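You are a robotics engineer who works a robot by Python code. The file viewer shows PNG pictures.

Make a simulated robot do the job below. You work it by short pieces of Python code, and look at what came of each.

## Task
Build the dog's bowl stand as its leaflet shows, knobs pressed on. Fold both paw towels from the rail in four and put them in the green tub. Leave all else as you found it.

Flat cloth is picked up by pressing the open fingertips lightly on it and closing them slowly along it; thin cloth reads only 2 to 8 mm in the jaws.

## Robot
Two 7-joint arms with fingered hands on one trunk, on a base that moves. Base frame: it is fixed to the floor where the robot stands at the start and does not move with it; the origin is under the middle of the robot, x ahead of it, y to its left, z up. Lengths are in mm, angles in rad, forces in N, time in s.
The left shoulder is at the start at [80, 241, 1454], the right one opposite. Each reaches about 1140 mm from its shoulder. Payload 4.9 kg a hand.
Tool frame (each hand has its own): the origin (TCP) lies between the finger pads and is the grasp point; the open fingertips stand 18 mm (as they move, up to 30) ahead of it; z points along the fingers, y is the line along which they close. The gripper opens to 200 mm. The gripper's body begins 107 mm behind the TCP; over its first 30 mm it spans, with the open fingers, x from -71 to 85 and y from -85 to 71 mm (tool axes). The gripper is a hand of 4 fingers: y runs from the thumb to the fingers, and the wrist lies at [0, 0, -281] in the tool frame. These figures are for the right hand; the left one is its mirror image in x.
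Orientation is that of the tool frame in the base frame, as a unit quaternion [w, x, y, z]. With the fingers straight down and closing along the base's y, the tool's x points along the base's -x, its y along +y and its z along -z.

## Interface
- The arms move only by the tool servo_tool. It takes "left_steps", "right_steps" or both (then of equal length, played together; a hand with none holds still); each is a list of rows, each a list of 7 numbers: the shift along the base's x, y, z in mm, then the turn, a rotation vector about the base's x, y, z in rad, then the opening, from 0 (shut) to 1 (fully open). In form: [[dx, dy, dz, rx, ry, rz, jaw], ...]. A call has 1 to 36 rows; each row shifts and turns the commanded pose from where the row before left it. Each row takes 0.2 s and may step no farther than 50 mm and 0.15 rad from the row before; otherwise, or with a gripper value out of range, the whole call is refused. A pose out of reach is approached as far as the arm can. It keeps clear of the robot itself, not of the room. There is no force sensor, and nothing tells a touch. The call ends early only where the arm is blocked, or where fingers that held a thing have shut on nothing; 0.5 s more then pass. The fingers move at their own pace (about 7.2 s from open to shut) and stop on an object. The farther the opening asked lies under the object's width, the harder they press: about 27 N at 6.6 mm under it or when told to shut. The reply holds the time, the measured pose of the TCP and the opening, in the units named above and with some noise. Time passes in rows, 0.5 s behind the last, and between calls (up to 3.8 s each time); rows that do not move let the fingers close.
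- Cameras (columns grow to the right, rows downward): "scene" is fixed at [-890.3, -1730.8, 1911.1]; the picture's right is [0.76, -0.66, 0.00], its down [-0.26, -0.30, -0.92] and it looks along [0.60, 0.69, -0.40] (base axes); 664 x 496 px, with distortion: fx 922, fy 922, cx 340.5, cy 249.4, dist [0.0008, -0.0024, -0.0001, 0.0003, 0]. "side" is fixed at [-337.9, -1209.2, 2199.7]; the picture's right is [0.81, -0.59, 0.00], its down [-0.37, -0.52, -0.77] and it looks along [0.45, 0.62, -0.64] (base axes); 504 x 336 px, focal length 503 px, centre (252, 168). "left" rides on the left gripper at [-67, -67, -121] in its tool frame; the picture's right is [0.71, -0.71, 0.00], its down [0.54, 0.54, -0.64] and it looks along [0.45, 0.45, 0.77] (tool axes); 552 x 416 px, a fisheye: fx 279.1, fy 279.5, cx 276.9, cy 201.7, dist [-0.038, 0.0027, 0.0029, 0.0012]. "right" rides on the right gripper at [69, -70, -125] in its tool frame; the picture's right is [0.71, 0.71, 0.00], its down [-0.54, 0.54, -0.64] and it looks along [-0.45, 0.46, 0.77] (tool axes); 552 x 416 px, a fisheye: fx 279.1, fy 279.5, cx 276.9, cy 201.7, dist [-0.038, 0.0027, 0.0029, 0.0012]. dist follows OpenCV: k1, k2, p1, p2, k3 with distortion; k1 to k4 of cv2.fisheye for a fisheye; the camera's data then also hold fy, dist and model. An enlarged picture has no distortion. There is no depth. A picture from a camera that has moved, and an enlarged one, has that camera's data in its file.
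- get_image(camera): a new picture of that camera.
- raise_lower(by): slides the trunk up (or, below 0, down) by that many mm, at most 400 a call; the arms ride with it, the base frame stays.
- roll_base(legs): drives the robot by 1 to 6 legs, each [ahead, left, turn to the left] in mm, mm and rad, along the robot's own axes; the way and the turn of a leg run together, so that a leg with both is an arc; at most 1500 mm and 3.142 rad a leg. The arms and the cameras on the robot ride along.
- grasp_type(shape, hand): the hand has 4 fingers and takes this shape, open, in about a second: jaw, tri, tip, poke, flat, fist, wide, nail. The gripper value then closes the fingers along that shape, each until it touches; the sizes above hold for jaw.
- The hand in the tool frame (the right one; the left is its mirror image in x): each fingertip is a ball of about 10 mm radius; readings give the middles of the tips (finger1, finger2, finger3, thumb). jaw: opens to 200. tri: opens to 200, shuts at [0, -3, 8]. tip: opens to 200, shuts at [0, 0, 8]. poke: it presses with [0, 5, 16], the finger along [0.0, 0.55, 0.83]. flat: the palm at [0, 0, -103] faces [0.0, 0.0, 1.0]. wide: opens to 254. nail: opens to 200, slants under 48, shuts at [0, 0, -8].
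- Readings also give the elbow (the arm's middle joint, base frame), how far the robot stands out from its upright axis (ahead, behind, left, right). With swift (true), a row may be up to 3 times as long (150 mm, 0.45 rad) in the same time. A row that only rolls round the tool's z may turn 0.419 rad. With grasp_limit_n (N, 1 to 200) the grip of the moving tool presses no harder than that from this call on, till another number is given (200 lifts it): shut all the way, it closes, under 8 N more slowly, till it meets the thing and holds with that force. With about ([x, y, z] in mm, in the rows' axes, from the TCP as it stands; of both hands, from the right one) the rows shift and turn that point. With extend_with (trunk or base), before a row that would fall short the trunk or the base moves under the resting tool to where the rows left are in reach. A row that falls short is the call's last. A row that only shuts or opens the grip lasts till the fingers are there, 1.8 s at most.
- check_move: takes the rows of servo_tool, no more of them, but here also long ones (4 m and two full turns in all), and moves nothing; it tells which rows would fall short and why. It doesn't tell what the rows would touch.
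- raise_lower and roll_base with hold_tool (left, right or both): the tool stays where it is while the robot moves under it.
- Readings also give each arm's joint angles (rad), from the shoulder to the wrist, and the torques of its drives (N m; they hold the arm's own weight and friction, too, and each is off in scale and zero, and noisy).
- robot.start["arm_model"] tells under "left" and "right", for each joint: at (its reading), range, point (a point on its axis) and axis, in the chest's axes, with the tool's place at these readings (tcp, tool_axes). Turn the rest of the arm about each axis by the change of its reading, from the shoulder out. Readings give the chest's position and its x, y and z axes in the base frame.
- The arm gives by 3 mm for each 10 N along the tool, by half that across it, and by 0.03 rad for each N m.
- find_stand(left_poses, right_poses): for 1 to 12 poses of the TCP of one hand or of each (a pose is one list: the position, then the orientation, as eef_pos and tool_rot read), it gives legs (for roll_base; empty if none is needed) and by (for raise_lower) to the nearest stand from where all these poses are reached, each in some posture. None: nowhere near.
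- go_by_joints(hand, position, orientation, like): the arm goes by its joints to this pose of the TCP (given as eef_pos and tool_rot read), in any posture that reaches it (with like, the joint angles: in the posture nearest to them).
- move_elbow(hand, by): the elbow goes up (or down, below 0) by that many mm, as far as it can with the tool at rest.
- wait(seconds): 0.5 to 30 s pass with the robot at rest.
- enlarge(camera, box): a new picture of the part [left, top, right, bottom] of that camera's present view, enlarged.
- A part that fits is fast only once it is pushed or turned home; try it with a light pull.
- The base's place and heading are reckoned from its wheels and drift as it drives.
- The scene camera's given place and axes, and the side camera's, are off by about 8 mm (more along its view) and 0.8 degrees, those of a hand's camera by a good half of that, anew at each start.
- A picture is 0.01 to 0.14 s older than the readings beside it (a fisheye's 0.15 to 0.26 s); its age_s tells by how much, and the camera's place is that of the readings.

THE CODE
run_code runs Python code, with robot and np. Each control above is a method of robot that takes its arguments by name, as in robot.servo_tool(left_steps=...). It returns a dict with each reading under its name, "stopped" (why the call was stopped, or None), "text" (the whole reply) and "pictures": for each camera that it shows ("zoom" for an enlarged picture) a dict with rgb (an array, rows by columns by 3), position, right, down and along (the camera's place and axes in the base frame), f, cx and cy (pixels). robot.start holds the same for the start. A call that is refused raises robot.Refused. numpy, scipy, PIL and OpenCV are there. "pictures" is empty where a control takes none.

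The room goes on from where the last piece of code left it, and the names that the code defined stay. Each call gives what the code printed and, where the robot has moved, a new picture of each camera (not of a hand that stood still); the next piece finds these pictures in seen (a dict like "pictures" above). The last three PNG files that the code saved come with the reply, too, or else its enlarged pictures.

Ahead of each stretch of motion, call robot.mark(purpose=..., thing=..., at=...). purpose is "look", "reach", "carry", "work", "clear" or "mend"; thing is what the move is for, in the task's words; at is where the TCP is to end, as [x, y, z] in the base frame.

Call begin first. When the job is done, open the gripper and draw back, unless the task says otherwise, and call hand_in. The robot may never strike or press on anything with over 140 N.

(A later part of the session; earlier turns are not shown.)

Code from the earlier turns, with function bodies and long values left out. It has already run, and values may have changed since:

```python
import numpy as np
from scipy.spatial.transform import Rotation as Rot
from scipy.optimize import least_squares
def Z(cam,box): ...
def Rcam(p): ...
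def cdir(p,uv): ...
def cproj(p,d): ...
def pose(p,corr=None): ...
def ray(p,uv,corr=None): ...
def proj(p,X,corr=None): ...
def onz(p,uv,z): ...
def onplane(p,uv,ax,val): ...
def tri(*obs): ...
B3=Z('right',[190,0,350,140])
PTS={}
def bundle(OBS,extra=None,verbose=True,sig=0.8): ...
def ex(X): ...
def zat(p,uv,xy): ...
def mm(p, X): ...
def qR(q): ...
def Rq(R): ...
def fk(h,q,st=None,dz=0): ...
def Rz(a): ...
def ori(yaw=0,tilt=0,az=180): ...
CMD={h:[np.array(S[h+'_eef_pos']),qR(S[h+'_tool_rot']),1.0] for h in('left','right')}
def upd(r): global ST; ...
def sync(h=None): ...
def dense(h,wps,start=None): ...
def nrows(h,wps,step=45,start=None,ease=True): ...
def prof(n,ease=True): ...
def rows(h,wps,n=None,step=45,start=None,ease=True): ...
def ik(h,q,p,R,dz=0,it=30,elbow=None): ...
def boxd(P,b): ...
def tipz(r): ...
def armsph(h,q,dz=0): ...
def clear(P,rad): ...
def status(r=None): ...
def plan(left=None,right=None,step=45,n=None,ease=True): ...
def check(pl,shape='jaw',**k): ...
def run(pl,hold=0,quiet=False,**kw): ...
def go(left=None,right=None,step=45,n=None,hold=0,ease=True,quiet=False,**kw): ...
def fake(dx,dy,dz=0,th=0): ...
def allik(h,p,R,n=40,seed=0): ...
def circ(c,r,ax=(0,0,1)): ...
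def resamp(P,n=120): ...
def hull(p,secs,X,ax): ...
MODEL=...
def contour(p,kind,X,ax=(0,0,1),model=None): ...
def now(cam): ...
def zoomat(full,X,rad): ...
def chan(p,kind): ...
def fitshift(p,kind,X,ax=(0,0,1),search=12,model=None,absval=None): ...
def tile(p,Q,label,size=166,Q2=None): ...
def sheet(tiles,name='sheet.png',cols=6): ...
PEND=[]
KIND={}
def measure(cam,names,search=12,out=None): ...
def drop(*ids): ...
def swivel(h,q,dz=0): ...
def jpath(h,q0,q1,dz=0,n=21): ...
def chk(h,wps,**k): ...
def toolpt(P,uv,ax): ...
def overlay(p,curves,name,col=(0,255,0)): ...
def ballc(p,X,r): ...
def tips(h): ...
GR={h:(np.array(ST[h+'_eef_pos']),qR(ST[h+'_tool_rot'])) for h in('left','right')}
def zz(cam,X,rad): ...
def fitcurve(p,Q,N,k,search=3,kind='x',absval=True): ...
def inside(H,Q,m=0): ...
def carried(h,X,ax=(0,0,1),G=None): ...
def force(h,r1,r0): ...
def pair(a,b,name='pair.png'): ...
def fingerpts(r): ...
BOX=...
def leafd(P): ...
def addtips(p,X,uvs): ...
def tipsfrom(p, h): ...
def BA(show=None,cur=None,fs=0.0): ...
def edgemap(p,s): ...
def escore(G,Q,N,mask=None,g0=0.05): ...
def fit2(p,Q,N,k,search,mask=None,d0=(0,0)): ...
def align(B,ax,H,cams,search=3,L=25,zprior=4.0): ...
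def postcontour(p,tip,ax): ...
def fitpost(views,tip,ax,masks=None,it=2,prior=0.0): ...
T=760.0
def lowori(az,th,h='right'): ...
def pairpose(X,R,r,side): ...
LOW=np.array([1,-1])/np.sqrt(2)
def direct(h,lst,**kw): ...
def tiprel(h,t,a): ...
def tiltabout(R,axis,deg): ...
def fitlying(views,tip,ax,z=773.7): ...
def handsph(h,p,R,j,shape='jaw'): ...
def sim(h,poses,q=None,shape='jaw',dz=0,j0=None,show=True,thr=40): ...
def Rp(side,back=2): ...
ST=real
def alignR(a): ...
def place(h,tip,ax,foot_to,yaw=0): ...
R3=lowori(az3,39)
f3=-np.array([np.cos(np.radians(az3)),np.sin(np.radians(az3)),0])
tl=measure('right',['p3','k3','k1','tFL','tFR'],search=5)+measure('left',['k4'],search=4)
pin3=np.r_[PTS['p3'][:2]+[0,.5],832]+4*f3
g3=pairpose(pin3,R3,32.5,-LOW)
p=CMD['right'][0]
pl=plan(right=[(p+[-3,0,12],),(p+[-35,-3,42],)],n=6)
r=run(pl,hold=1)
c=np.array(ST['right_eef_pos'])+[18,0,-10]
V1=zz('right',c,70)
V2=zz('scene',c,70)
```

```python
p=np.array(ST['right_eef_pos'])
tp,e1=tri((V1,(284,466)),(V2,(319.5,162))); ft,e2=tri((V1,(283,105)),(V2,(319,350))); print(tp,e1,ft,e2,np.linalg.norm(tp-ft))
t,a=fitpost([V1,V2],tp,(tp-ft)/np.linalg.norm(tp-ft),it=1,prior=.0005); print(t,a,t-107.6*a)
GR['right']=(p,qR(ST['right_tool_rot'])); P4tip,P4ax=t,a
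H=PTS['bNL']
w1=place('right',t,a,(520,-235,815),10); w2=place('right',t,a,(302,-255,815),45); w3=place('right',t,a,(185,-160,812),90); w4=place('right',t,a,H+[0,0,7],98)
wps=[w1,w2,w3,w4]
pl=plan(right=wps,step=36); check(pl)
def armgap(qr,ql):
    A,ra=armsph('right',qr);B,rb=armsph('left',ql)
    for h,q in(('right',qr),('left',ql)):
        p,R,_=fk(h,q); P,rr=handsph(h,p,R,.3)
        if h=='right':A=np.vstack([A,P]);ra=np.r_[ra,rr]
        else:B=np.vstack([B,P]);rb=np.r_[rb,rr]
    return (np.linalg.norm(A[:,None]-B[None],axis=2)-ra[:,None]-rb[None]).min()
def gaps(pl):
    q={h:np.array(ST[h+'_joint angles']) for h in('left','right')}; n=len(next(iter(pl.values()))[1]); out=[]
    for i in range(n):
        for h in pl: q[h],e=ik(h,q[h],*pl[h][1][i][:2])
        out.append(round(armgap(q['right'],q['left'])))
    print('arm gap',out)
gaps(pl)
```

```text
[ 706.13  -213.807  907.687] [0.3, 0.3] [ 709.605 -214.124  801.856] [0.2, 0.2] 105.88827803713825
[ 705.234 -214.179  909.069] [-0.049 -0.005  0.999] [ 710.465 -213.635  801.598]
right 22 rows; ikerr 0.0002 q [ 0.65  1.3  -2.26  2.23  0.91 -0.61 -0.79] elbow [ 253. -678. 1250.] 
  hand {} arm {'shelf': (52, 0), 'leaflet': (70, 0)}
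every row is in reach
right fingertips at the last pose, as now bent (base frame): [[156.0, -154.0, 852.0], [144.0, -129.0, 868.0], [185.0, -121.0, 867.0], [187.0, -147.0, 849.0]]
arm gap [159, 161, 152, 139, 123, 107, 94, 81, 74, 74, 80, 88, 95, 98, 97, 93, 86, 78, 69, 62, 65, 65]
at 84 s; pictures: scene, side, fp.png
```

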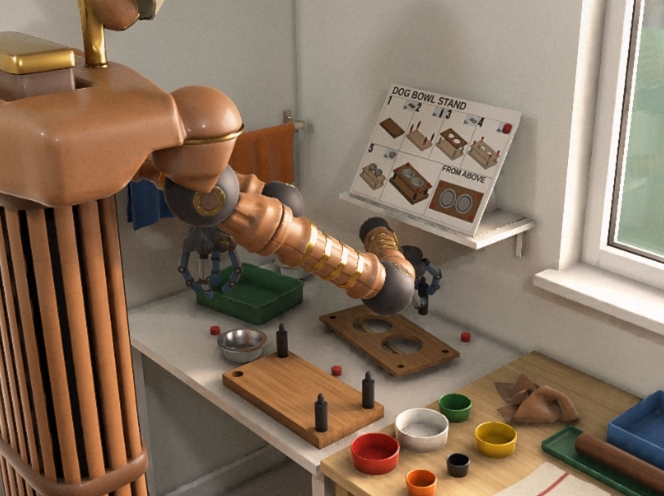

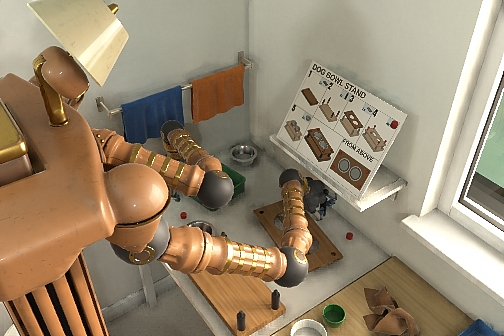

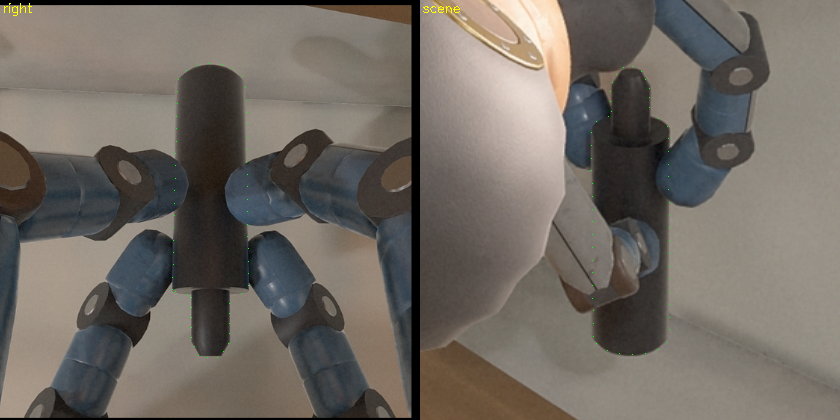

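```python
r=run(pl,hold=1); print(r['right_fingertips'])
t,a=carried('right',P4tip,P4ax)
V1=zz('right',t-58*a,70); V2=zz('scene',t-58*a,70); V3=zz('left',t-58*a,70)
```

```text
t 91.4 stopped: None
left [274.6, 129.2, 900.3] err [-0.1 -0.2  0.8] [-0.003 -0.001 -0.   ] w 54.2 elbow [192.0, -272.0, 1245.0] q [-0.88  1.27  1.98  2.26 -1.07 -1.47 -0.7 ]
right [167.9, -139.9, 862.8] err [ 0.  -0.6  0.4] [ 0.002  0.002 -0.005] w 45.0 elbow [277.0, -661.0, 1284.0] q [ 0.57  1.38 -2.31  2.22  0.82 -0.52 -0.64]
chest [-179.2, -211.5, 1393.8] base [-187.3, -206.8, 0.005]
[[21.4, 0.3, 2.1], [4.0, 26.0, 4.5], [-25.4, -4.4, 5.4], [-0.1, -23.3, 3.7]]
at 92 s; pictures: scene, right, side, 422_zoom.png, 424_zoom.png
```

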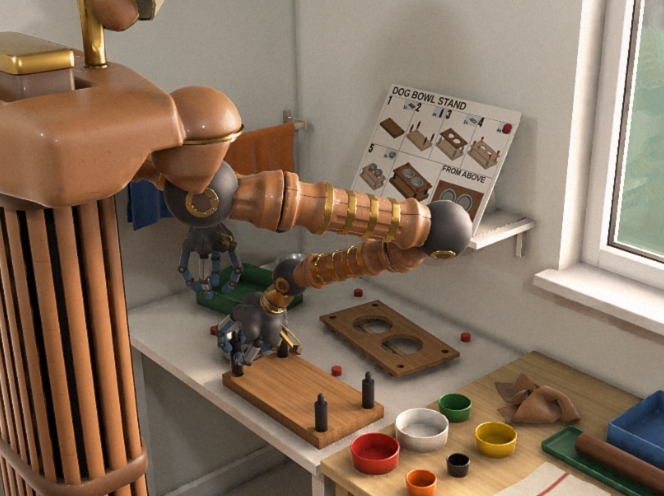

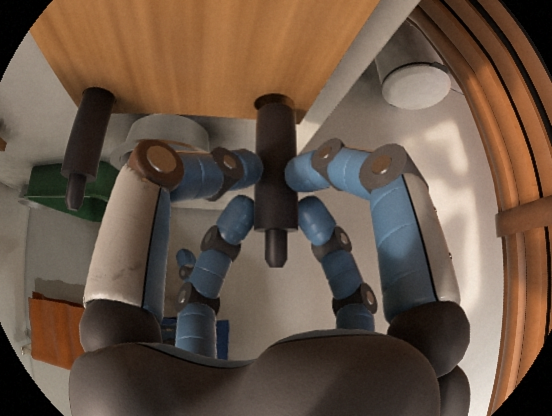

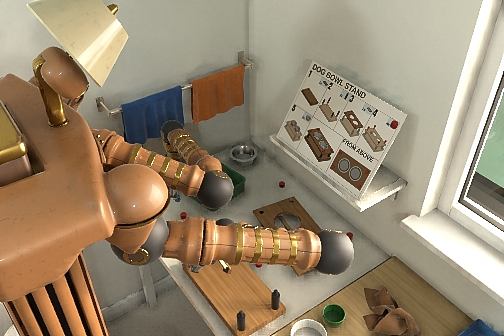

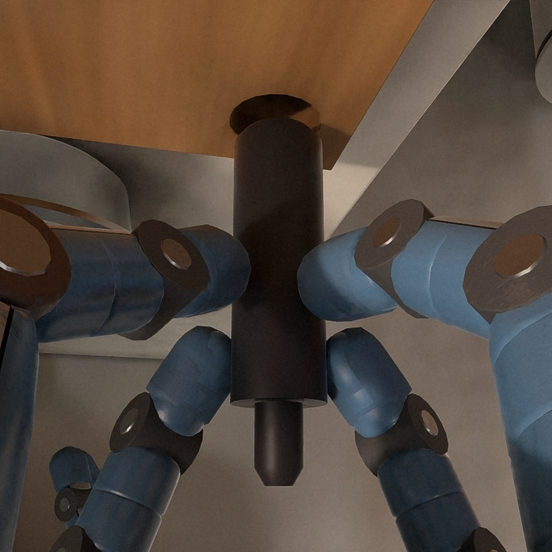

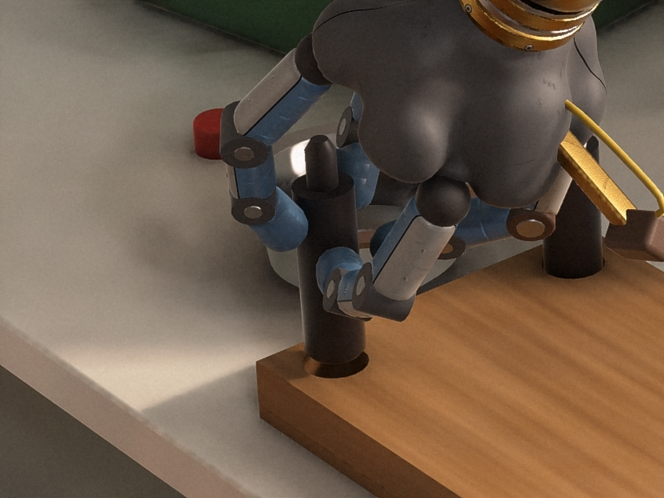

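```python
t0,a0=t,a
t,a=fitpost([V1,V2],t0,a0,it=1,prior=.0005); print(t0,a0,'\n',t,a,t-107.6*a)
d=align(t-107.6*a,a,H,['scene','right'],search=2,L=18)
```

```text
[ 165.714 -129.613  905.028] [ 0.002 -0.002  1.   ] 
 [ 164.293 -128.516  904.762] [-0.017  0.012  1.   ] [ 166.137 -129.792  797.186]
scene post [-0.09 -0.23] 0.77 hole [ 0.12 -0.19] 0.88
right post [0.74 0.59] 0.72 hole [-0.97 -0.16] 0.86
resid [-0.05 -0.14  0.02 -0.15  0.09] post-hole [-0.85 -2.55  8.69]
at 94 s; pictures: fp.png, al.png
```

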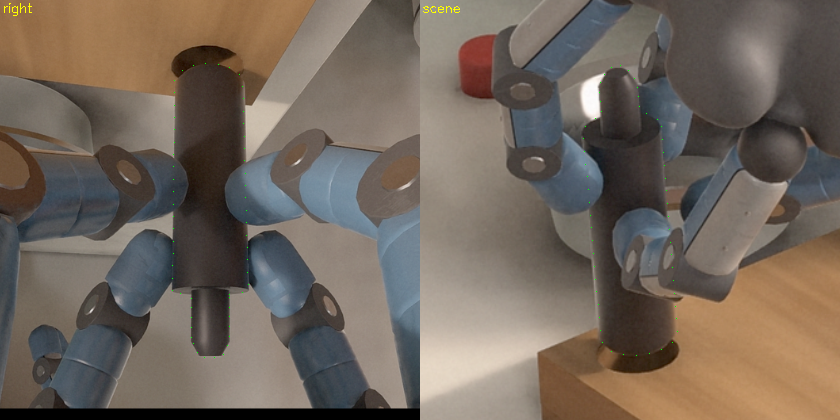

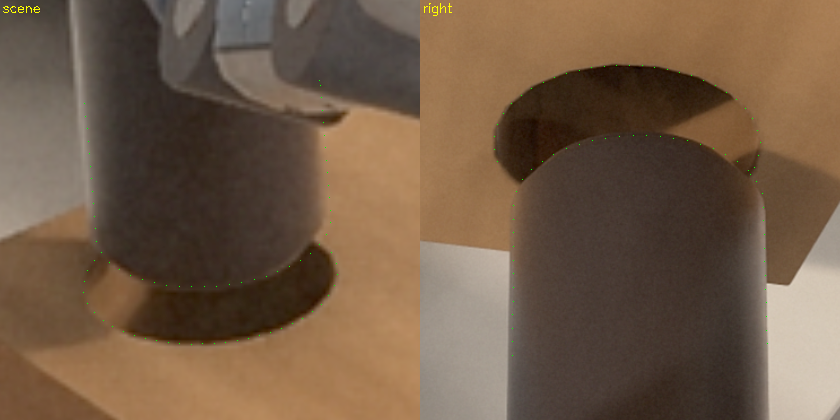

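```python
d=np.array([-1.0,-1.8,8.3]); sync('right')
GR['right']=(np.array(ST['right_eef_pos']),qR(ST['right_tool_rot'])); P4tip,P4ax=t,a; foot=t-107.6*a
g,Rg=place('right',t,a,foot-d+[0,0,2.5])
r=go(right=[(g,Rg)],n=2,ease=False,hold=1)
B,ax=carried('right',foot,a); print(B,ax)
d=align(B,ax,H,['scene','right'],search=2,L=18)
```

```text
t 96.6 stopped: None
left [274.7, 129.2, 900.2] err [ 0.  -0.2  0.7] [-0.003 -0.001 -0.   ] w 54.2 elbow [192.0, -272.0, 1245.0] q [-0.88  1.27  1.98  2.26 -1.07 -1.47 -0.7 ]
right [170.7, -139.1, 856.9] err [ 0.7 -0.2  0.1] [-0.002 -0.004 -0.001] w 45.0 elbow [278.0, -658.0, 1284.0] q [ 0.56  1.39 -2.32  2.2   0.84 -0.48 -0.65]
chest [-179.1, -211.5, 1393.8] base [-187.3, -206.8, 0.005]
[ 168.093 -128.333  791.419] [-0.004  0.002  1.   ]
scene post [-0.36  0.36] 0.76 hole [ 0.02 -0.17] 0.92
right post [0.86 0.11] 0.74 hole [-1.04 -0.43] 0.89
resid [-0.09 -0.27  0.05 -0.27  0.06] post-hole [ 0.87 -1.03  2.48]
at 97 s; pictures: scene, right, side, al.png
```

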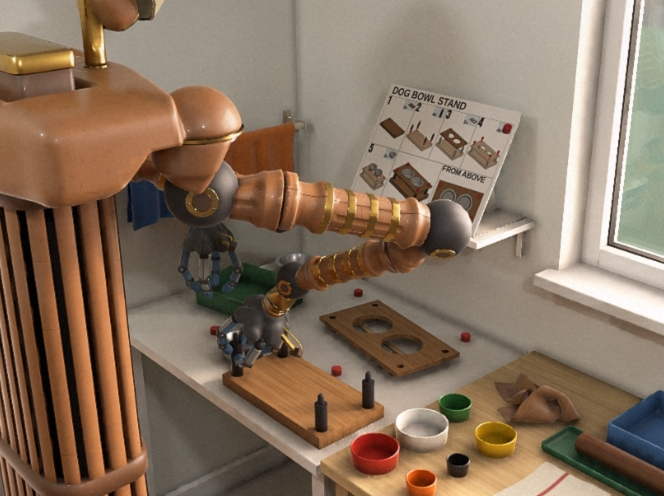

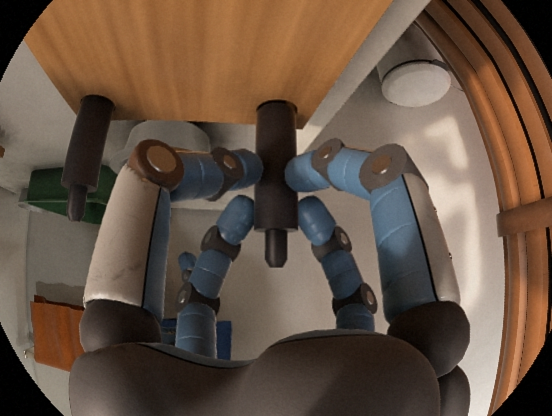

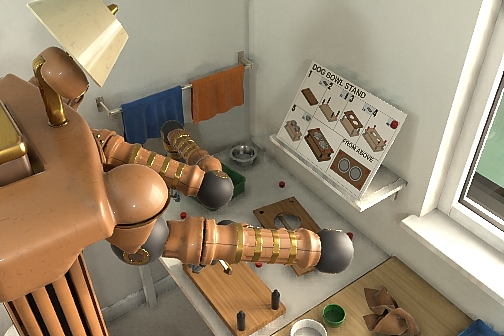

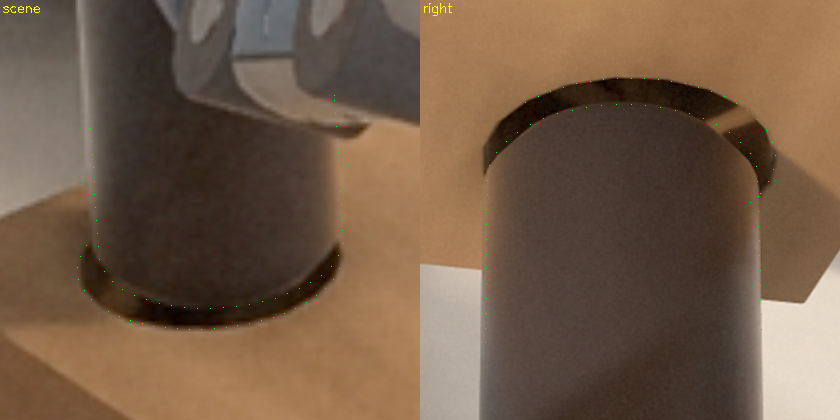

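```python
p=CMD['right'][0]; xy=p[:2]-[0.85,-0.35]; zb=p[2]-2.5-22.0
r=run(direct('right',[((*xy,p[2]-.3),None,None),((*xy,p[2]-4),None,None),((*xy,p[2]-8),None,None)]),hold=1)
V2=zz('scene',H+[0,0,25],45); V1=zz('right',H+[0,0,25],45)
```

```text
t 99.8 stopped: None
left [274.7, 129.2, 900.2] err [ 0.  -0.2  0.7] [-0.003 -0.001 -0.   ] w 54.2 elbow [192.0, -272.0, 1245.0] q [-0.88  1.27  1.98  2.26 -1.07 -1.47 -0.7 ]
right [169.3, -138.4, 848.9] err [0.1 0.1 0.1] [ 0.    -0.004  0.002] w 45.0 elbow [277.0, -657.0, 1277.0] q [ 0.56  1.37 -2.33  2.19  0.83 -0.48 -0.66]
chest [-179.1, -211.4, 1393.8] base [-187.3, -206.8, 0.005]
at 100 s; pictures: scene, right, side, 439_zoom.png, 441_zoom.png
```

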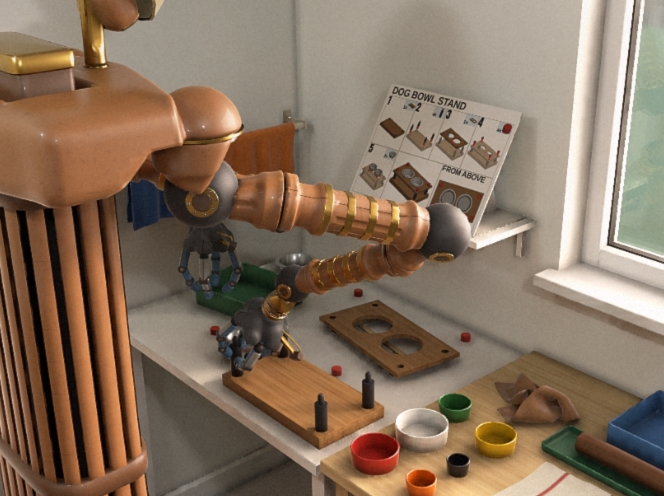

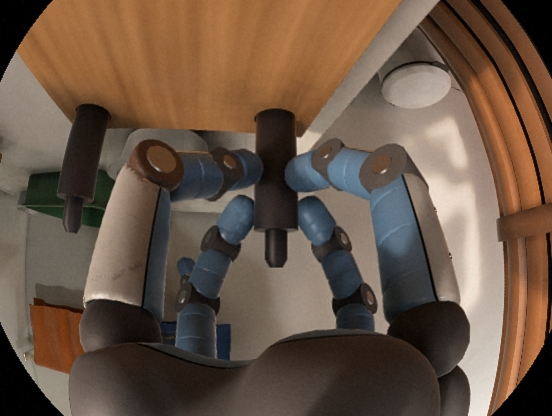

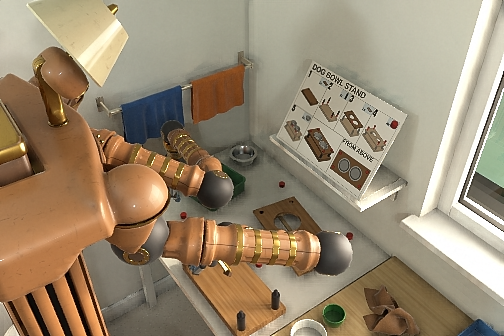

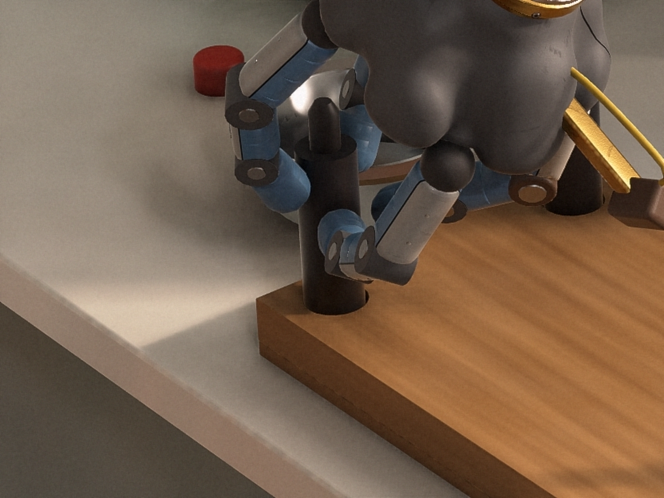

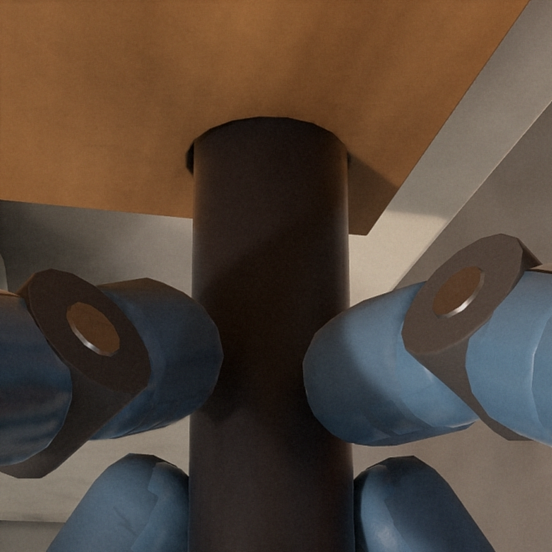

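```python
r=go(right=[((*xy,zb-.5),)],n=3,ease=False)
robot.mark(purpose='clear',thing='post in the base board',at=[260,-230,930])
r=run(direct('right',[(CMD['right'][0]+[0,0,1.5],None,.30),(None,None,.31)]),quiet=True)
p,R,_=CMD['right']; BOX['post4']=([152,-143,T],[180,-115,876])
wps=[(p-70*R[:,2],R,.31),((300,-250,935),lowori(235,15),.5),((400,-235,925),ori(-9,8,171),.5)]
pl=plan(right=wps,step=40); sim('right',pl['right'][1]); gaps(pl)
V2=zz('scene',[569,-221,785],110)
```

```text
t 103.2 stopped: None
left [274.5, 129.1, 900.3] err [-0.2 -0.3  0.8] [-0.003 -0.001 -0.   ] w 54.2 elbow [192.0, -272.0, 1245.0] q [-0.88  1.27  1.98  2.26 -1.07 -1.47 -0.7 ]
right [169.1, -138.4, 833.1] err [-0.1  0.1  1.3] [-0.     0.001  0.001] w 45.3 elbow [276.0, -653.0, 1268.0] q [ 0.56  1.35 -2.35  2.15  0.82 -0.45 -0.67]
chest [-179.4, -211.6, 1393.9] base [-187.3, -206.8, 0.005]
right 15 rows; ikerr 0.0 q [ 0.4   1.63 -2.07  1.96  1.27 -1.12  0.24] elbow [ 321. -590. 1401.] 
  hand {'board': (25, 0), 'post4': (3, 0)} arm {}
arm gap [84, 70, 57, 45, 34, 25, 15, 6, -1, -5, -2, 16, 42, 64, 74]
at 104 s; pictures: scene, right, side, 446_zoom.png
```

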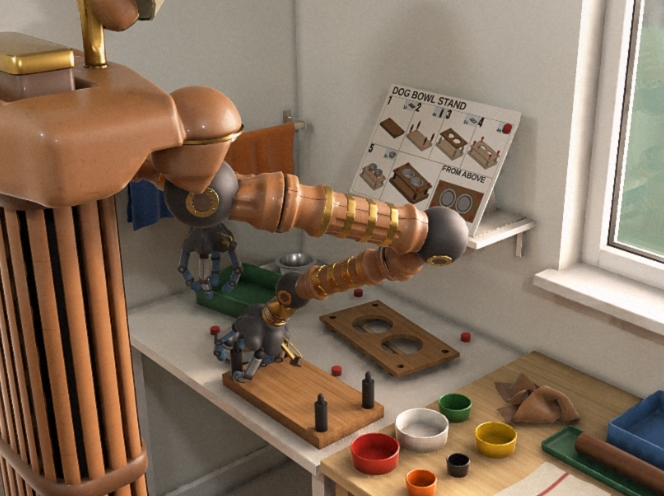

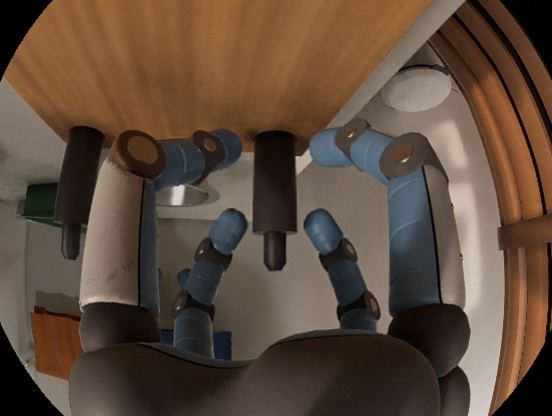

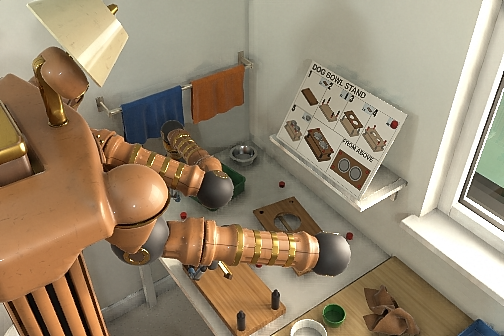

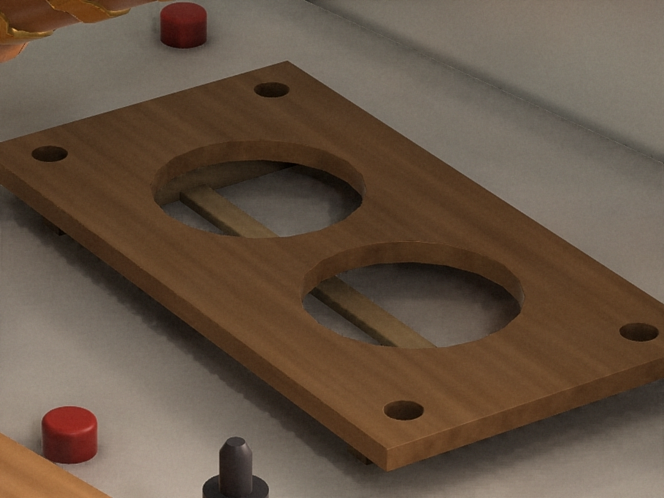

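```python
PC=np.mean([PTS[k] for k in('tNL','tFL','tNR','tFR')],0); PU=(PTS['tNL']+PTS['tFL']-PTS['tNR']-PTS['tFR']); PU[2]=0; PU/=np.linalg.norm(PU); PV=np.array([PU[1],-PU[0],0]); print(PC,PU)
def onvplane(p,uv):
    o,d=ray(p,uv); return o+d*((PC-o)@PV)/(d@PV)
print([onvplane(V2,uv).round(1) for uv in[(232,210),(205,192),(380,320),(340,291)]])
print('slat in the first hand view',[((onz(B3,uv,767)-PC)@PV).round(1) for uv in[(240,230),(338,380)]])
for s,n in((1,'HL'),(-1,'HR')):
    PTS[n]=PC+s*64.3*PU; KIND[n]='H'
tl=measure('scene',['HL','HR'],search=4)+measure('side',['HL','HR'],search=4); drop(*range(len(PEND)-4,len(PEND)))
for o in PEND[-4:]: X=onz(o['p'],o['uv'],PC[2])-PC; print(o['cam'],o['name'],round(X@PU,1),round(X@PV,1))
sheet(tl,'s2.png')
robot.mark(purpose='reach',thing='top plate',at=[569,-222,793])
r=upd(robot.move_elbow(hand='left',by=170)); status(); gaps(pl)
```

```text
[ 568.803 -221.445  791.683] [0.158 0.987 0.   ]
[array([ 582.9, -133.2,  768.7]), array([ 586.9, -108.5,  768.2]), array([ 562.4, -261.6,  765.4]), array([ 567.8, -227.9,  765.8])]
slat in the first hand view [np.float64(-1.7), np.float64(-1.6)]
128 scene HL [-0.4 -0.8] 0.26 | 129 scene HR [1.8 0.7] 0.25 | 
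130 side HL [-0.8 -1.3] 0.24 | 131 side HR [-2.4 -3.6] 0.31 | 
scene HL 65.9 0.6
scene HR -66.4 0.7
side HL 66.2 0.1
side HR -59.0 0.4
t 106.1 stopped: None
left [274.7, 129.3, 900.3] err [ 0.  -0.1  0.8] [-0.003 -0.001 -0.   ] w 54.2 elbow [270.0, -217.0, 1409.0] q [-0.66  1.66  2.21  2.27 -1.19 -1.03 -0.92]
right [169.6, -138.3, 833.0] err [ 0.4  0.2 -0.3] [-0.005  0.001  0.001] w 62.3 elbow [277.0, -653.0, 1269.0] q [ 0.55  1.36 -2.35  2.16  0.83 -0.46 -0.66]
chest [-178.9, -211.1, 1392.3] base [-187.3, -206.8, 0.005]
arm gap [167, 167, 175, 184, 196, 192, 180, 166, 153, 140, 128, 118, 112, 113, 114]
at 106 s; pictures: scene, side, s2.png
```

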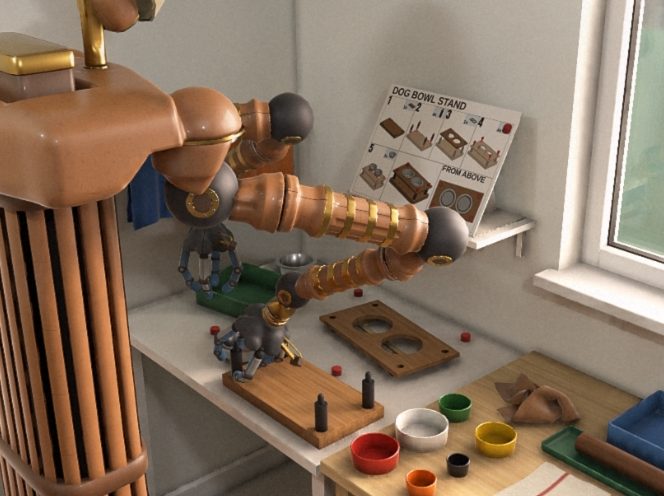

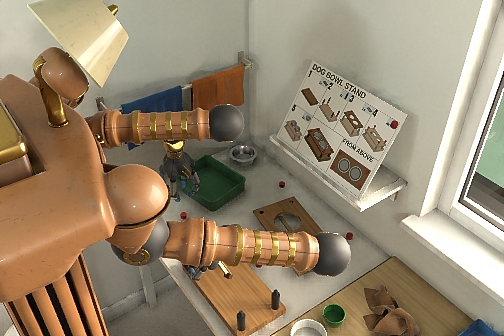

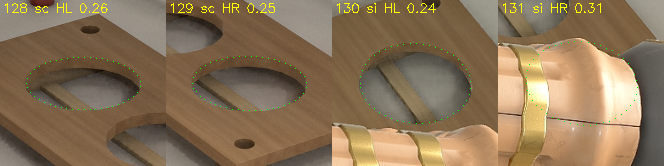

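```python
for s,n in((1,'HL'),(-1,'HR')): PTS[n]=PC+s*66.1*PU
yawP=np.degrees(np.arctan2(PU[1],PU[0]))-90; RPl=ori(yawP,8,180+yawP)
p,R,_=CMD['right']
wps=[(p-70*R[:,2],R,.31),((300,-250,935),lowori(235,15),.7),((370,-238,925),ori(-4,8,190),1)]
r=go(right=wps,step=42,quiet=True,grasp_limit_n=200)
r=upd(robot.grasp_type(shape='tip',hand='right')); CMD['right'][2]=1.0
cP=np.r_[PC[:2],785.3]; gP=cP-8*RPl[:,2]
wps=[((480,-228,875),RPl,.25),(gP+[-6,1,42],RPl,.25)]
pl=plan(right=wps,n=12); sim('right',pl['right'][1]+[(gP,RPl,.25)],shape='tip'); gaps(pl)
r=run(pl,hold=1)
tl=measure('right',['tNL','tFL','tNR','tFR','k1','k2','k3'],search=4); sheet(tl,'s2.png',7)
```

```text
right 13 rows; ikerr 0.0002 q [ 0.26  1.31 -1.97  1.26  1.27 -1.08 -0.25] elbow [ 318. -520. 1260.] 
  hand {'shelf': (30, 11), 'table': (14, 12), 'plate': (-17, 12)} arm {'shelf': (31, 12), 'leaflet': (48, 11)}
arm gap [116, 128, 140, 153, 167, 176, 185, 193, 200, 202, 204, 205]
t 113.8 stopped: None
left [274.8, 129.5, 900.1] err [0.1 0.1 0.6] [-0.003 -0.001 -0.   ] w 54.2 elbow [270.0, -217.0, 1409.0] q [-0.66  1.66  2.22  2.27 -1.18 -1.03 -0.92]
right [562.3, -220.5, 834.5] err [ 0.6 -0.2 -0.7] [-0.003  0.005  0.002] w 50.2 elbow [323.0, -536.0, 1288.0] q [ 0.28  1.36 -1.96  1.35  1.29 -1.12 -0.22]
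chest [-177.7, -210.7, 1393.9] base [-187.3, -206.8, 0.005]
132 right tNL [-1.   2.6] 0.15 | 133 right tFL [-1.5  0.4] 0.25 | 134 right tFR [-1.7  0.4] 0.46 | 135 right k1 [-4.4 -3.5] 0.09 | 136 right k3 [-1.9  0.9] 0.15 |
at 114 s; pictures: scene, right, side, s2.png
```

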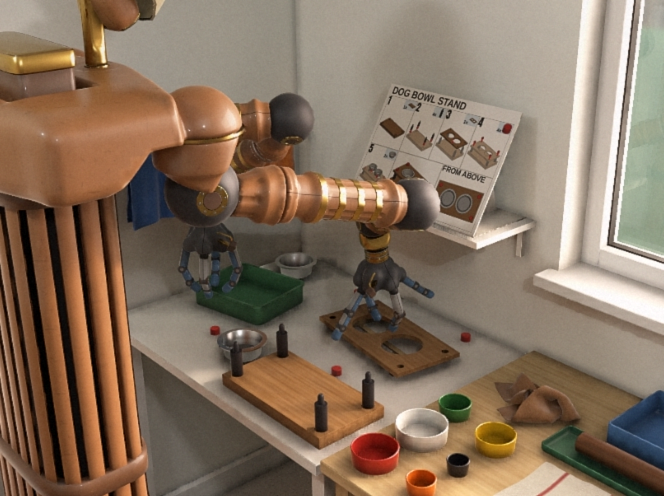

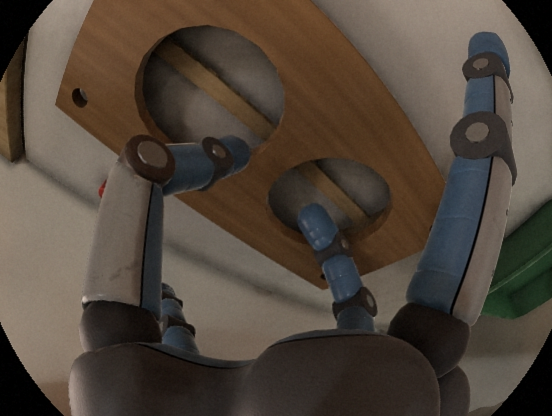

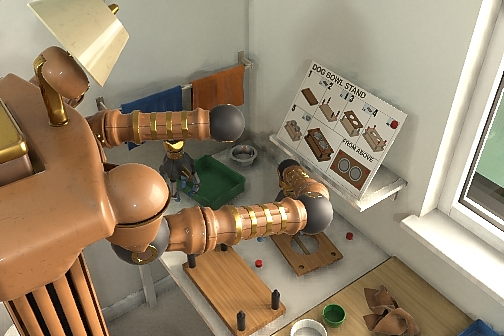

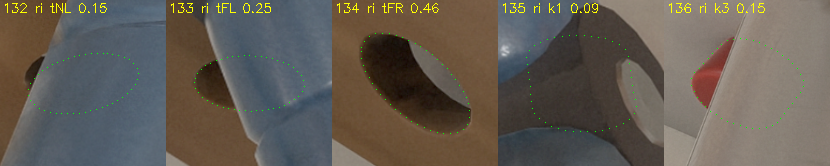

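```python
drop(132,133,134,135,136)
pl=plan(right=[(gP,RPl,.22)],n=4); pl['right'][0].extend([[0,0,0,0,0,0,0.]]*2); pl['right'][1].append((gP,RPl,0.))
r=run(pl); print(r['right_fingertips']); rG=r
GR['right']=(np.array(ST['right_eef_pos']),qR(ST['right_tool_rot']))
if 20<r['right_width']<30:
    robot.mark(purpose='carry',thing='top plate onto the posts',at=[233,-284,866])
    r=go(right=[(gP+[-2,0,14],),(gP+[-25,-3,50],)],n=6,hold=1); print(force('right',r,rG))
V2=zz('scene',carried('right',PC)[0],200)
```

```text
t 117.7 stopped: None
left [275.0, 129.6, 900.0] err [0.3 0.2 0.5] [-0.003 -0.001 -0.   ] w 54.2 elbow [270.0, -217.0, 1409.0] q [-0.66  1.66  2.22  2.27 -1.18 -1.03 -0.92]
right [568.0, -220.7, 792.3] err [ 0.3  0.6 -0.9] [-0.001  0.005  0.002] w 20.8 elbow [319.0, -521.0, 1262.0] q [ 0.25  1.31 -1.98  1.25  1.28 -1.08 -0.25]
chest [-177.3, -210.6, 1393.4] base [-187.3, -206.8, 0.005]
[[115.5, 0.1, 6.0], [0.0, 18.8, 7.5], [-117.0, 0.3, 6.6], [0.3, -17.9, 7.6]]
t 119.9 stopped: None
left [274.9, 129.5, 900.1] err [0.2 0.1 0.6] [-0.003 -0.001 -0.   ] w 54.2 elbow [269.0, -217.0, 1409.0] q [-0.66  1.66  2.22  2.27 -1.19 -1.03 -0.92]
right [543.0, -223.1, 842.3] err [ 0.3  1.2 -0.9] [-0.003  0.005  0.002] w 20.5 elbow [322.0, -550.0, 1295.0] q [ 0.31  1.39 -1.97  1.44  1.28 -1.13 -0.16]
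chest [-177.3, -210.8, 1392.9] base [-187.3, -206.8, 0.005]
[-0.273  0.178 -0.802]
at 120 s; pictures: scene, right, side, 469_zoom.png
```

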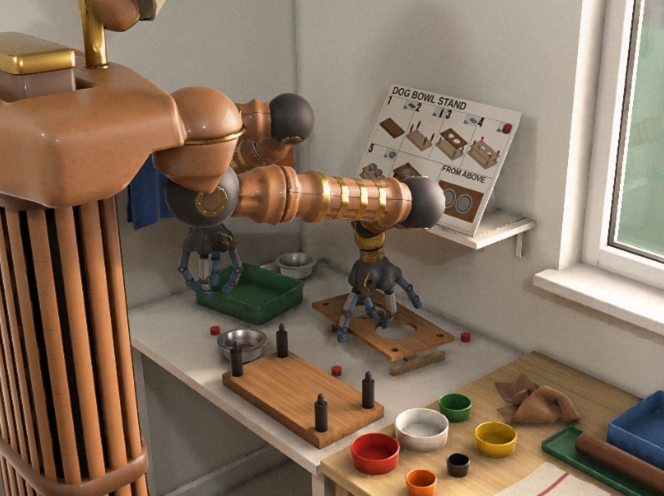

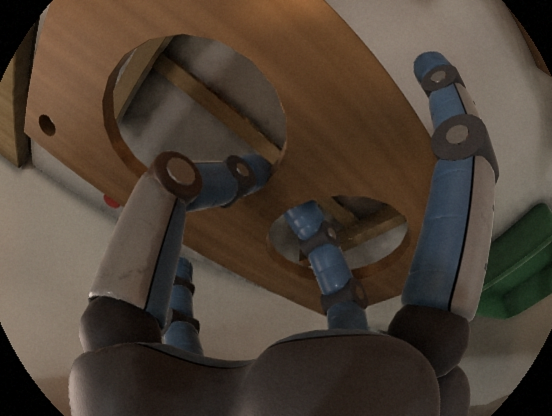

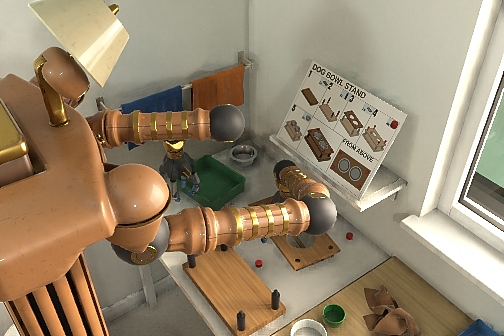

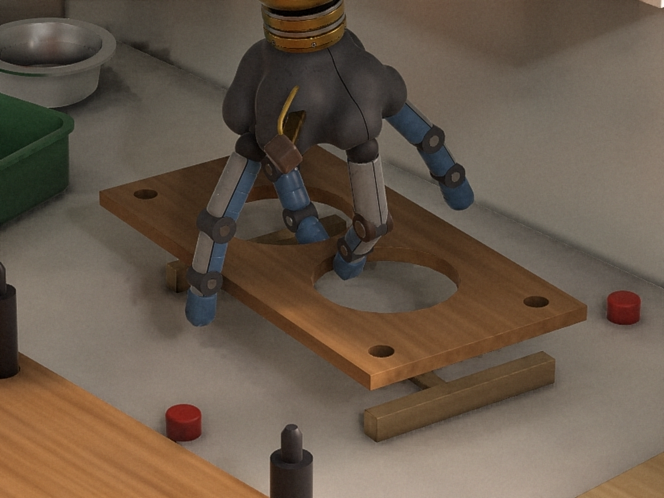

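```python
MODEL['q']=[[(-23.6,13.85),(-80,13.85)],[(0,3.9),(-5.7,6.8),(-23.6,6.8)]]
def fitpin(cam,X):
    z=zz(cam,X-[0,0,15],32)
    if z is None: return None
    k=1/mm(z,X); Q,N=contour(z,'p',X,model=[[(0,3.9),(-5.7,6.8),(-23.6,6.8)],[(-23.6,13.85),(-45,13.85)]])
    Hb=hull(z,[(-23.6,13.85),(-90,13.85)],X,(0,0,1)); keep=~inside(Hb,Q,-0.5)
    Qt,Nt=resamp(proj(z,circ(X,3.9)),24)
    Q=np.vstack([Q[keep],Qt]);N=np.vstack([N[keep],Nt])
    d,s=fit2(z,Q,N,k,4); return z,proj(z,X)[0]+d,s,tile(z,Q+d,f'{cam} {s:.2f}',220)
PIN={};tl=[]
for n in('NL','FL','NR','FR'):
    X=PTS['b'+n]+[0,0,85.4]; o=[]
    for c in('scene','side'):
        f=fitpin(c,X); o.append(f); tl.append(f[3])
    print(n,[(onz(f[0],f[1],X[2])-X).round(1) for f in o],[round(f[2],2) for f in o],(tri(*[f[:2] for f in o])[0]-X).round(1))
    PIN[n]=o
sheet(tl,'s2.png',4)
```

```text
NL [array([ 1.4,  0.9, -0. ]), array([-2.5, -2.6, -0. ])] [np.float64(0.66), np.float64(0.41)] [-4.4 -7.2  5.4]
FL [array([ 0.9,  1.2, -0. ]), array([-2.7, -5.9, -0. ])] [np.float64(0.86), np.float64(0.49)] [ -6.7 -10.7   6.9]
NR [array([0.9, 0.4, 0. ]), array([ 0.4, -0.1, -0. ])] [np.float64(0.87), np.float64(0.87)] [ 0.1 -0.5  0.7]
FR [array([ 1. ,  0.6, -0. ]), array([ 0.6,  0.2, -0. ])] [np.float64(0.82), np.float64(0.87)] [ 0.3 -0.2  0.6]
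at 120 s; pictures: s2.png
```

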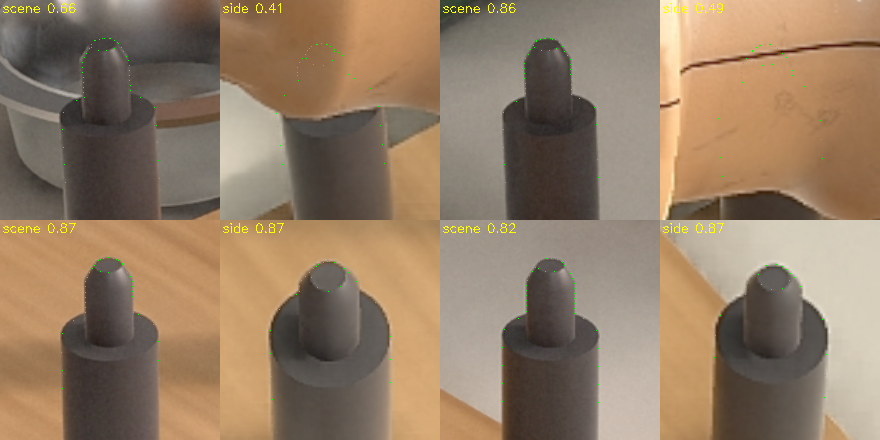

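```python
BC=np.mean([PTS['b'+k] for k in('NL','FL','NR','FR')],0); BU=PTS['bNL']+PTS['bFL']-PTS['bNR']-PTS['bFR']; BU[2]=0; BU/=np.linalg.norm(BU)
dy=np.degrees(np.arctan2(BU[1],BU[0])-np.arctan2(PU[1],PU[0])); print(BC,dy)
def platepose(cen,yaw):
    p0,R0=GR['right']; M=Rz(yaw); return np.array(cen)-M@(PC-p0),M@R0
wps=[platepose((480,-235,895),2),platepose((380,-258,908),6),platepose((BC[0],BC[1],895),dy)]
for k in('post1','post2','post3','post4'): BOX[k][1][2]=876
BOX['plate']=([490,-365,T],[650,-80,780]); BOX.pop('plate2')
pl=plan(right=wps,step=32); check(pl,shape='tip'); gaps(pl)
```

```text
[ 233.844 -284.009  789.908] 9.16133446688451
right 12 rows; ikerr 0.0 q [ 0.59  1.42 -2.13  2.37  0.92 -1.35  0.35] elbow [ 280. -665. 1306.] 
  hand {} arm {'shelf': (63, 0), 'leaflet': (79, 0)}
every row is in reach
right fingertips at the last pose, as now bent (base frame): [[119.0, -284.0, 874.0], [233.0, -264.0, 887.0], [349.0, -283.0, 903.0], [234.0, -301.0, 888.0]]
arm gap [199, 187, 171, 160, 146, 135, 129, 128, 133, 144, 155, 161]
at 120 s; pictures: scene, side
```

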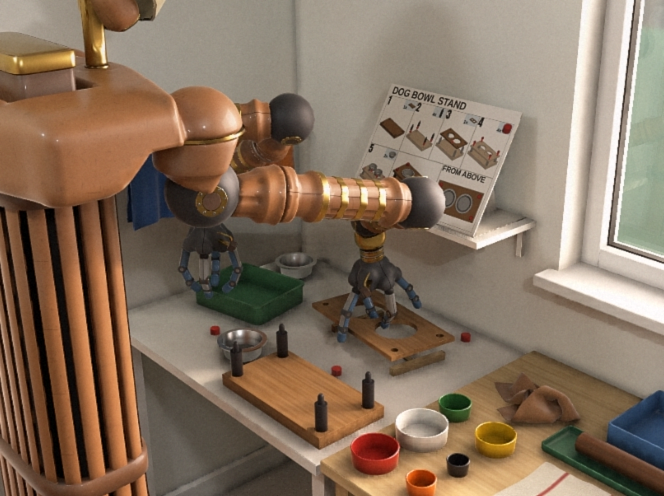

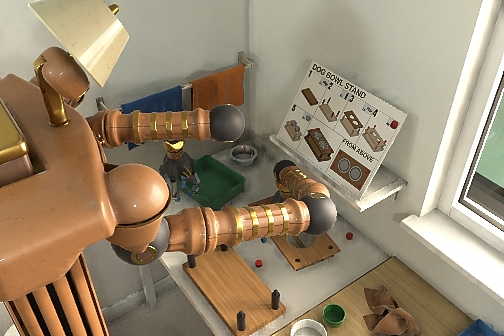

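```python
LOC={k:np.array([(PTS['t'+k]-PC)@PV,(PTS['t'+k]-PC)@PU,0]) for k in('NL','FL','NR','FR')}; RP0=np.array([PV,PU,[0,0,1]]).T
def fitplate(c0,R0,cams=('scene','side','right'),search=6,smin=.62):
    ob=[];tl=[]
    for cam in cams:
        full=now(cam)
        for k,l in LOC.items():
            X=c0+R0@l; z=zoomat(full,X,30)
            if z is None: continue
            Q,N=resamp(proj(z,circ(X,9.2,R0[:,2])),90); kk=1/mm(z,X); d,s=fit2(z,Q,N,kk,search)
            tl.append(tile(z,Q+d,f'{cam[:2]} {k} {s:.2f}'))
            if s>smin: ob.append((z,l,proj(z,X)[0]+d,kk,cam,k))
    def res(x): 
        R=Rot.from_rotvec(x[3:]/150).as_matrix()@R0
        return np.r_[np.concatenate([(proj(z,c0+x[:3]+R@l)[0]-uv)/kk/(.25 if cam!='right' else .8) for z,l,uv,kk,cam,k in ob]),x/5]
    s=least_squares(res,np.zeros(6),loss='soft_l1'); sheet(tl,'s2.png',6); x=s.x
    print([(o[4],o[5]) for o in ob],'res',np.abs(s.fun[:-6]).max().round(1),'shift',x[:3].round(1),'rot deg',np.degrees(x[3:]/150).round(2),'sd',np.sqrt(np.diag(np.linalg.inv(s.jac.T@s.jac))).round(1))
    return c0+x[:3],Rot.from_rotvec(x[3:]/150).as_matrix()@R0
def heldplate():
    p0,R0=GR['right']; p,R=np.array(ST['right_eef_pos']),qR(ST['right_tool_rot']); M=R@R0.T; return p+M@(PCg-p0),M@RPg
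PCg,RPg=PC,RP0
c1,R1=fitplate(*heldplate()); print(c1,R1[:,2])
```

```text
[('scene', 'NL'), ('scene', 'NR'), ('scene', 'FR'), ('side', 'NL'), ('side', 'FL'), ('side', 'NR'), ('side', 'FR'), ('right', 'FR')] res 24.9 shift [ 0.1  0.4 -0.9] rot deg [-1.39  0.9   0.7 ] sd [0.3 0.3 0.4 0.2 0.5 0.2]
[ 543.896 -223.424  840.747] [0.016 0.026 1.   ]
at 120 s; pictures: s2.png
```

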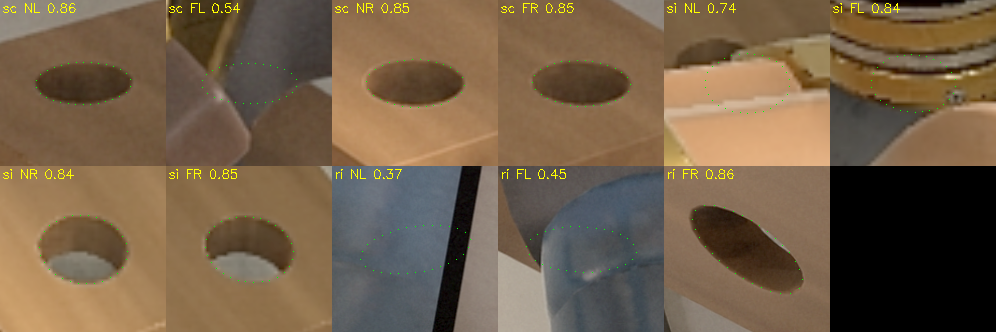

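```python
def fitplate(c0,R0,use,search=6):
    ob=[];tl=[]
    for cam,ks in use.items():
        full=now(cam)
        for k in ks:
            l=LOC[k]; X=c0+R0@l; z=zoomat(full,X,30)
            if z is None: continue
            Q,N=resamp(proj(z,circ(X,9.2,R0[:,2])),90); kk=1/mm(z,X); d,s=fit2(z,Q,N,kk,search)
            tl.append(tile(z,Q+d,f'{cam[:2]} {k} {s:.2f}'))
            if s>.7: ob.append((z,l,proj(z,X)[0]+d,kk,cam,k))
    def res(x): 
        R=Rot.from_rotvec(x[3:]/150).as_matrix()@R0
        return np.r_[np.concatenate([(proj(z,c0+x[:3]+R@l)[0]-uv)/kk/(.25 if cam!='right' else .8) for z,l,uv,kk,cam,k in ob]),x/4]
    s=least_squares(res,np.zeros(6),loss='soft_l1'); sheet(tl,'s2.png',6); x=s.x
    print([(o[4][:2],o[5]) for o in ob],'res',s.fun[:-6].round(1),'shift',x[:3].round(1),'rot deg',np.degrees(x[3:]/150).round(2),'sd',np.sqrt(np.diag(np.linalg.inv(s.jac.T@s.jac))).round(1))
    return c0+x[:3],Rot.from_rotvec(x[3:]/150).as_matrix()@R0
c1,R1=fitplate(*heldplate(),{'scene':['NL','NR','FR'],'side':['NR','FR'],'right':['FR']}); print(c1,R1[:,2])
GR['right']=(np.array(ST['right_eef_pos']),qR(ST['right_tool_rot'])); PCg,RPg=c1,R1
BV=np.array([BU[1],-BU[0],0]); RB=np.array([BV,BU,[0,0,1]]).T
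def platepose(cen,yaw=0):
    p0,R0=GR['right']; M=Rz(yaw)@RB@RPg.T; return np.array(cen)-M@(PCg-p0),M@R0
wps=[platepose((480,-235,897),-7),platepose((380,-258,911),-3),platepose((BC[0],BC[1],898))]
r=go(right=wps,step=30,hold=1)
c1,R1=fitplate(*heldplate(),{'scene':['NL','FL','NR','FR'],'side':['NR','FR','NL','FL'],'right':['FR']}); print(c1-BC,R1[:,2])
V2=zz('scene',BC+[0,0,80],210)
```

```text
[('sc', 'NL'), ('sc', 'NR'), ('sc', 'FR'), ('si', 'NR'), ('si', 'FR'), ('ri', 'FR')] res [ 0.  -0.  -0.8 -0.1 -0.5 -0.1  0.8  0.2  0.7 -0.1  0.4 -0.9] shift [0.5 0.7 0.9] rot deg [-0.67  0.57  0.63] sd [0.3 0.3 0.3 0.2 0.4 0.2]
[ 544.261 -223.165  842.573] [0.01  0.014 1.   ]
t 123.1 stopped: None
left [274.9, 129.1, 900.2] err [ 0.2 -0.3  0.7] [-0.003 -0.001 -0.   ] w 54.2 elbow [270.0, -217.0, 1409.0] q [-0.66  1.66  2.22  2.26 -1.19 -1.03 -0.91]
right [232.6, -284.7, 897.3] err [ 0.  -0.6 -0.4] [-0.001  0.009 -0.002] w 20.5 elbow [281.0, -666.0, 1316.0] q [ 0.59  1.45 -2.15  2.37  0.91 -1.32  0.38]
chest [-178.6, -211.4, 1393.8] base [-187.3, -206.8, 0.005]
[('sc', 'NL'), ('sc', 'NR'), ('sc', 'FR'), ('si', 'NR'), ('si', 'FR'), ('ri', 'FR')] res [ 0.2 -0.   0.1  0.1  0.1 -0.5  0.5 -0.1 -1.1  0.3  0.4 -0.8] shift [ 0.1 -0.3 -0.2] rot deg [-0.2  -0.11 -1.11] sd [0.3 0.3 0.3 0.2 0.4 0.2]
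[  0.125  -0.887 107.456] [0.007 0.004 1.   ]
at 123 s; pictures: scene, right, side, s2.png
```

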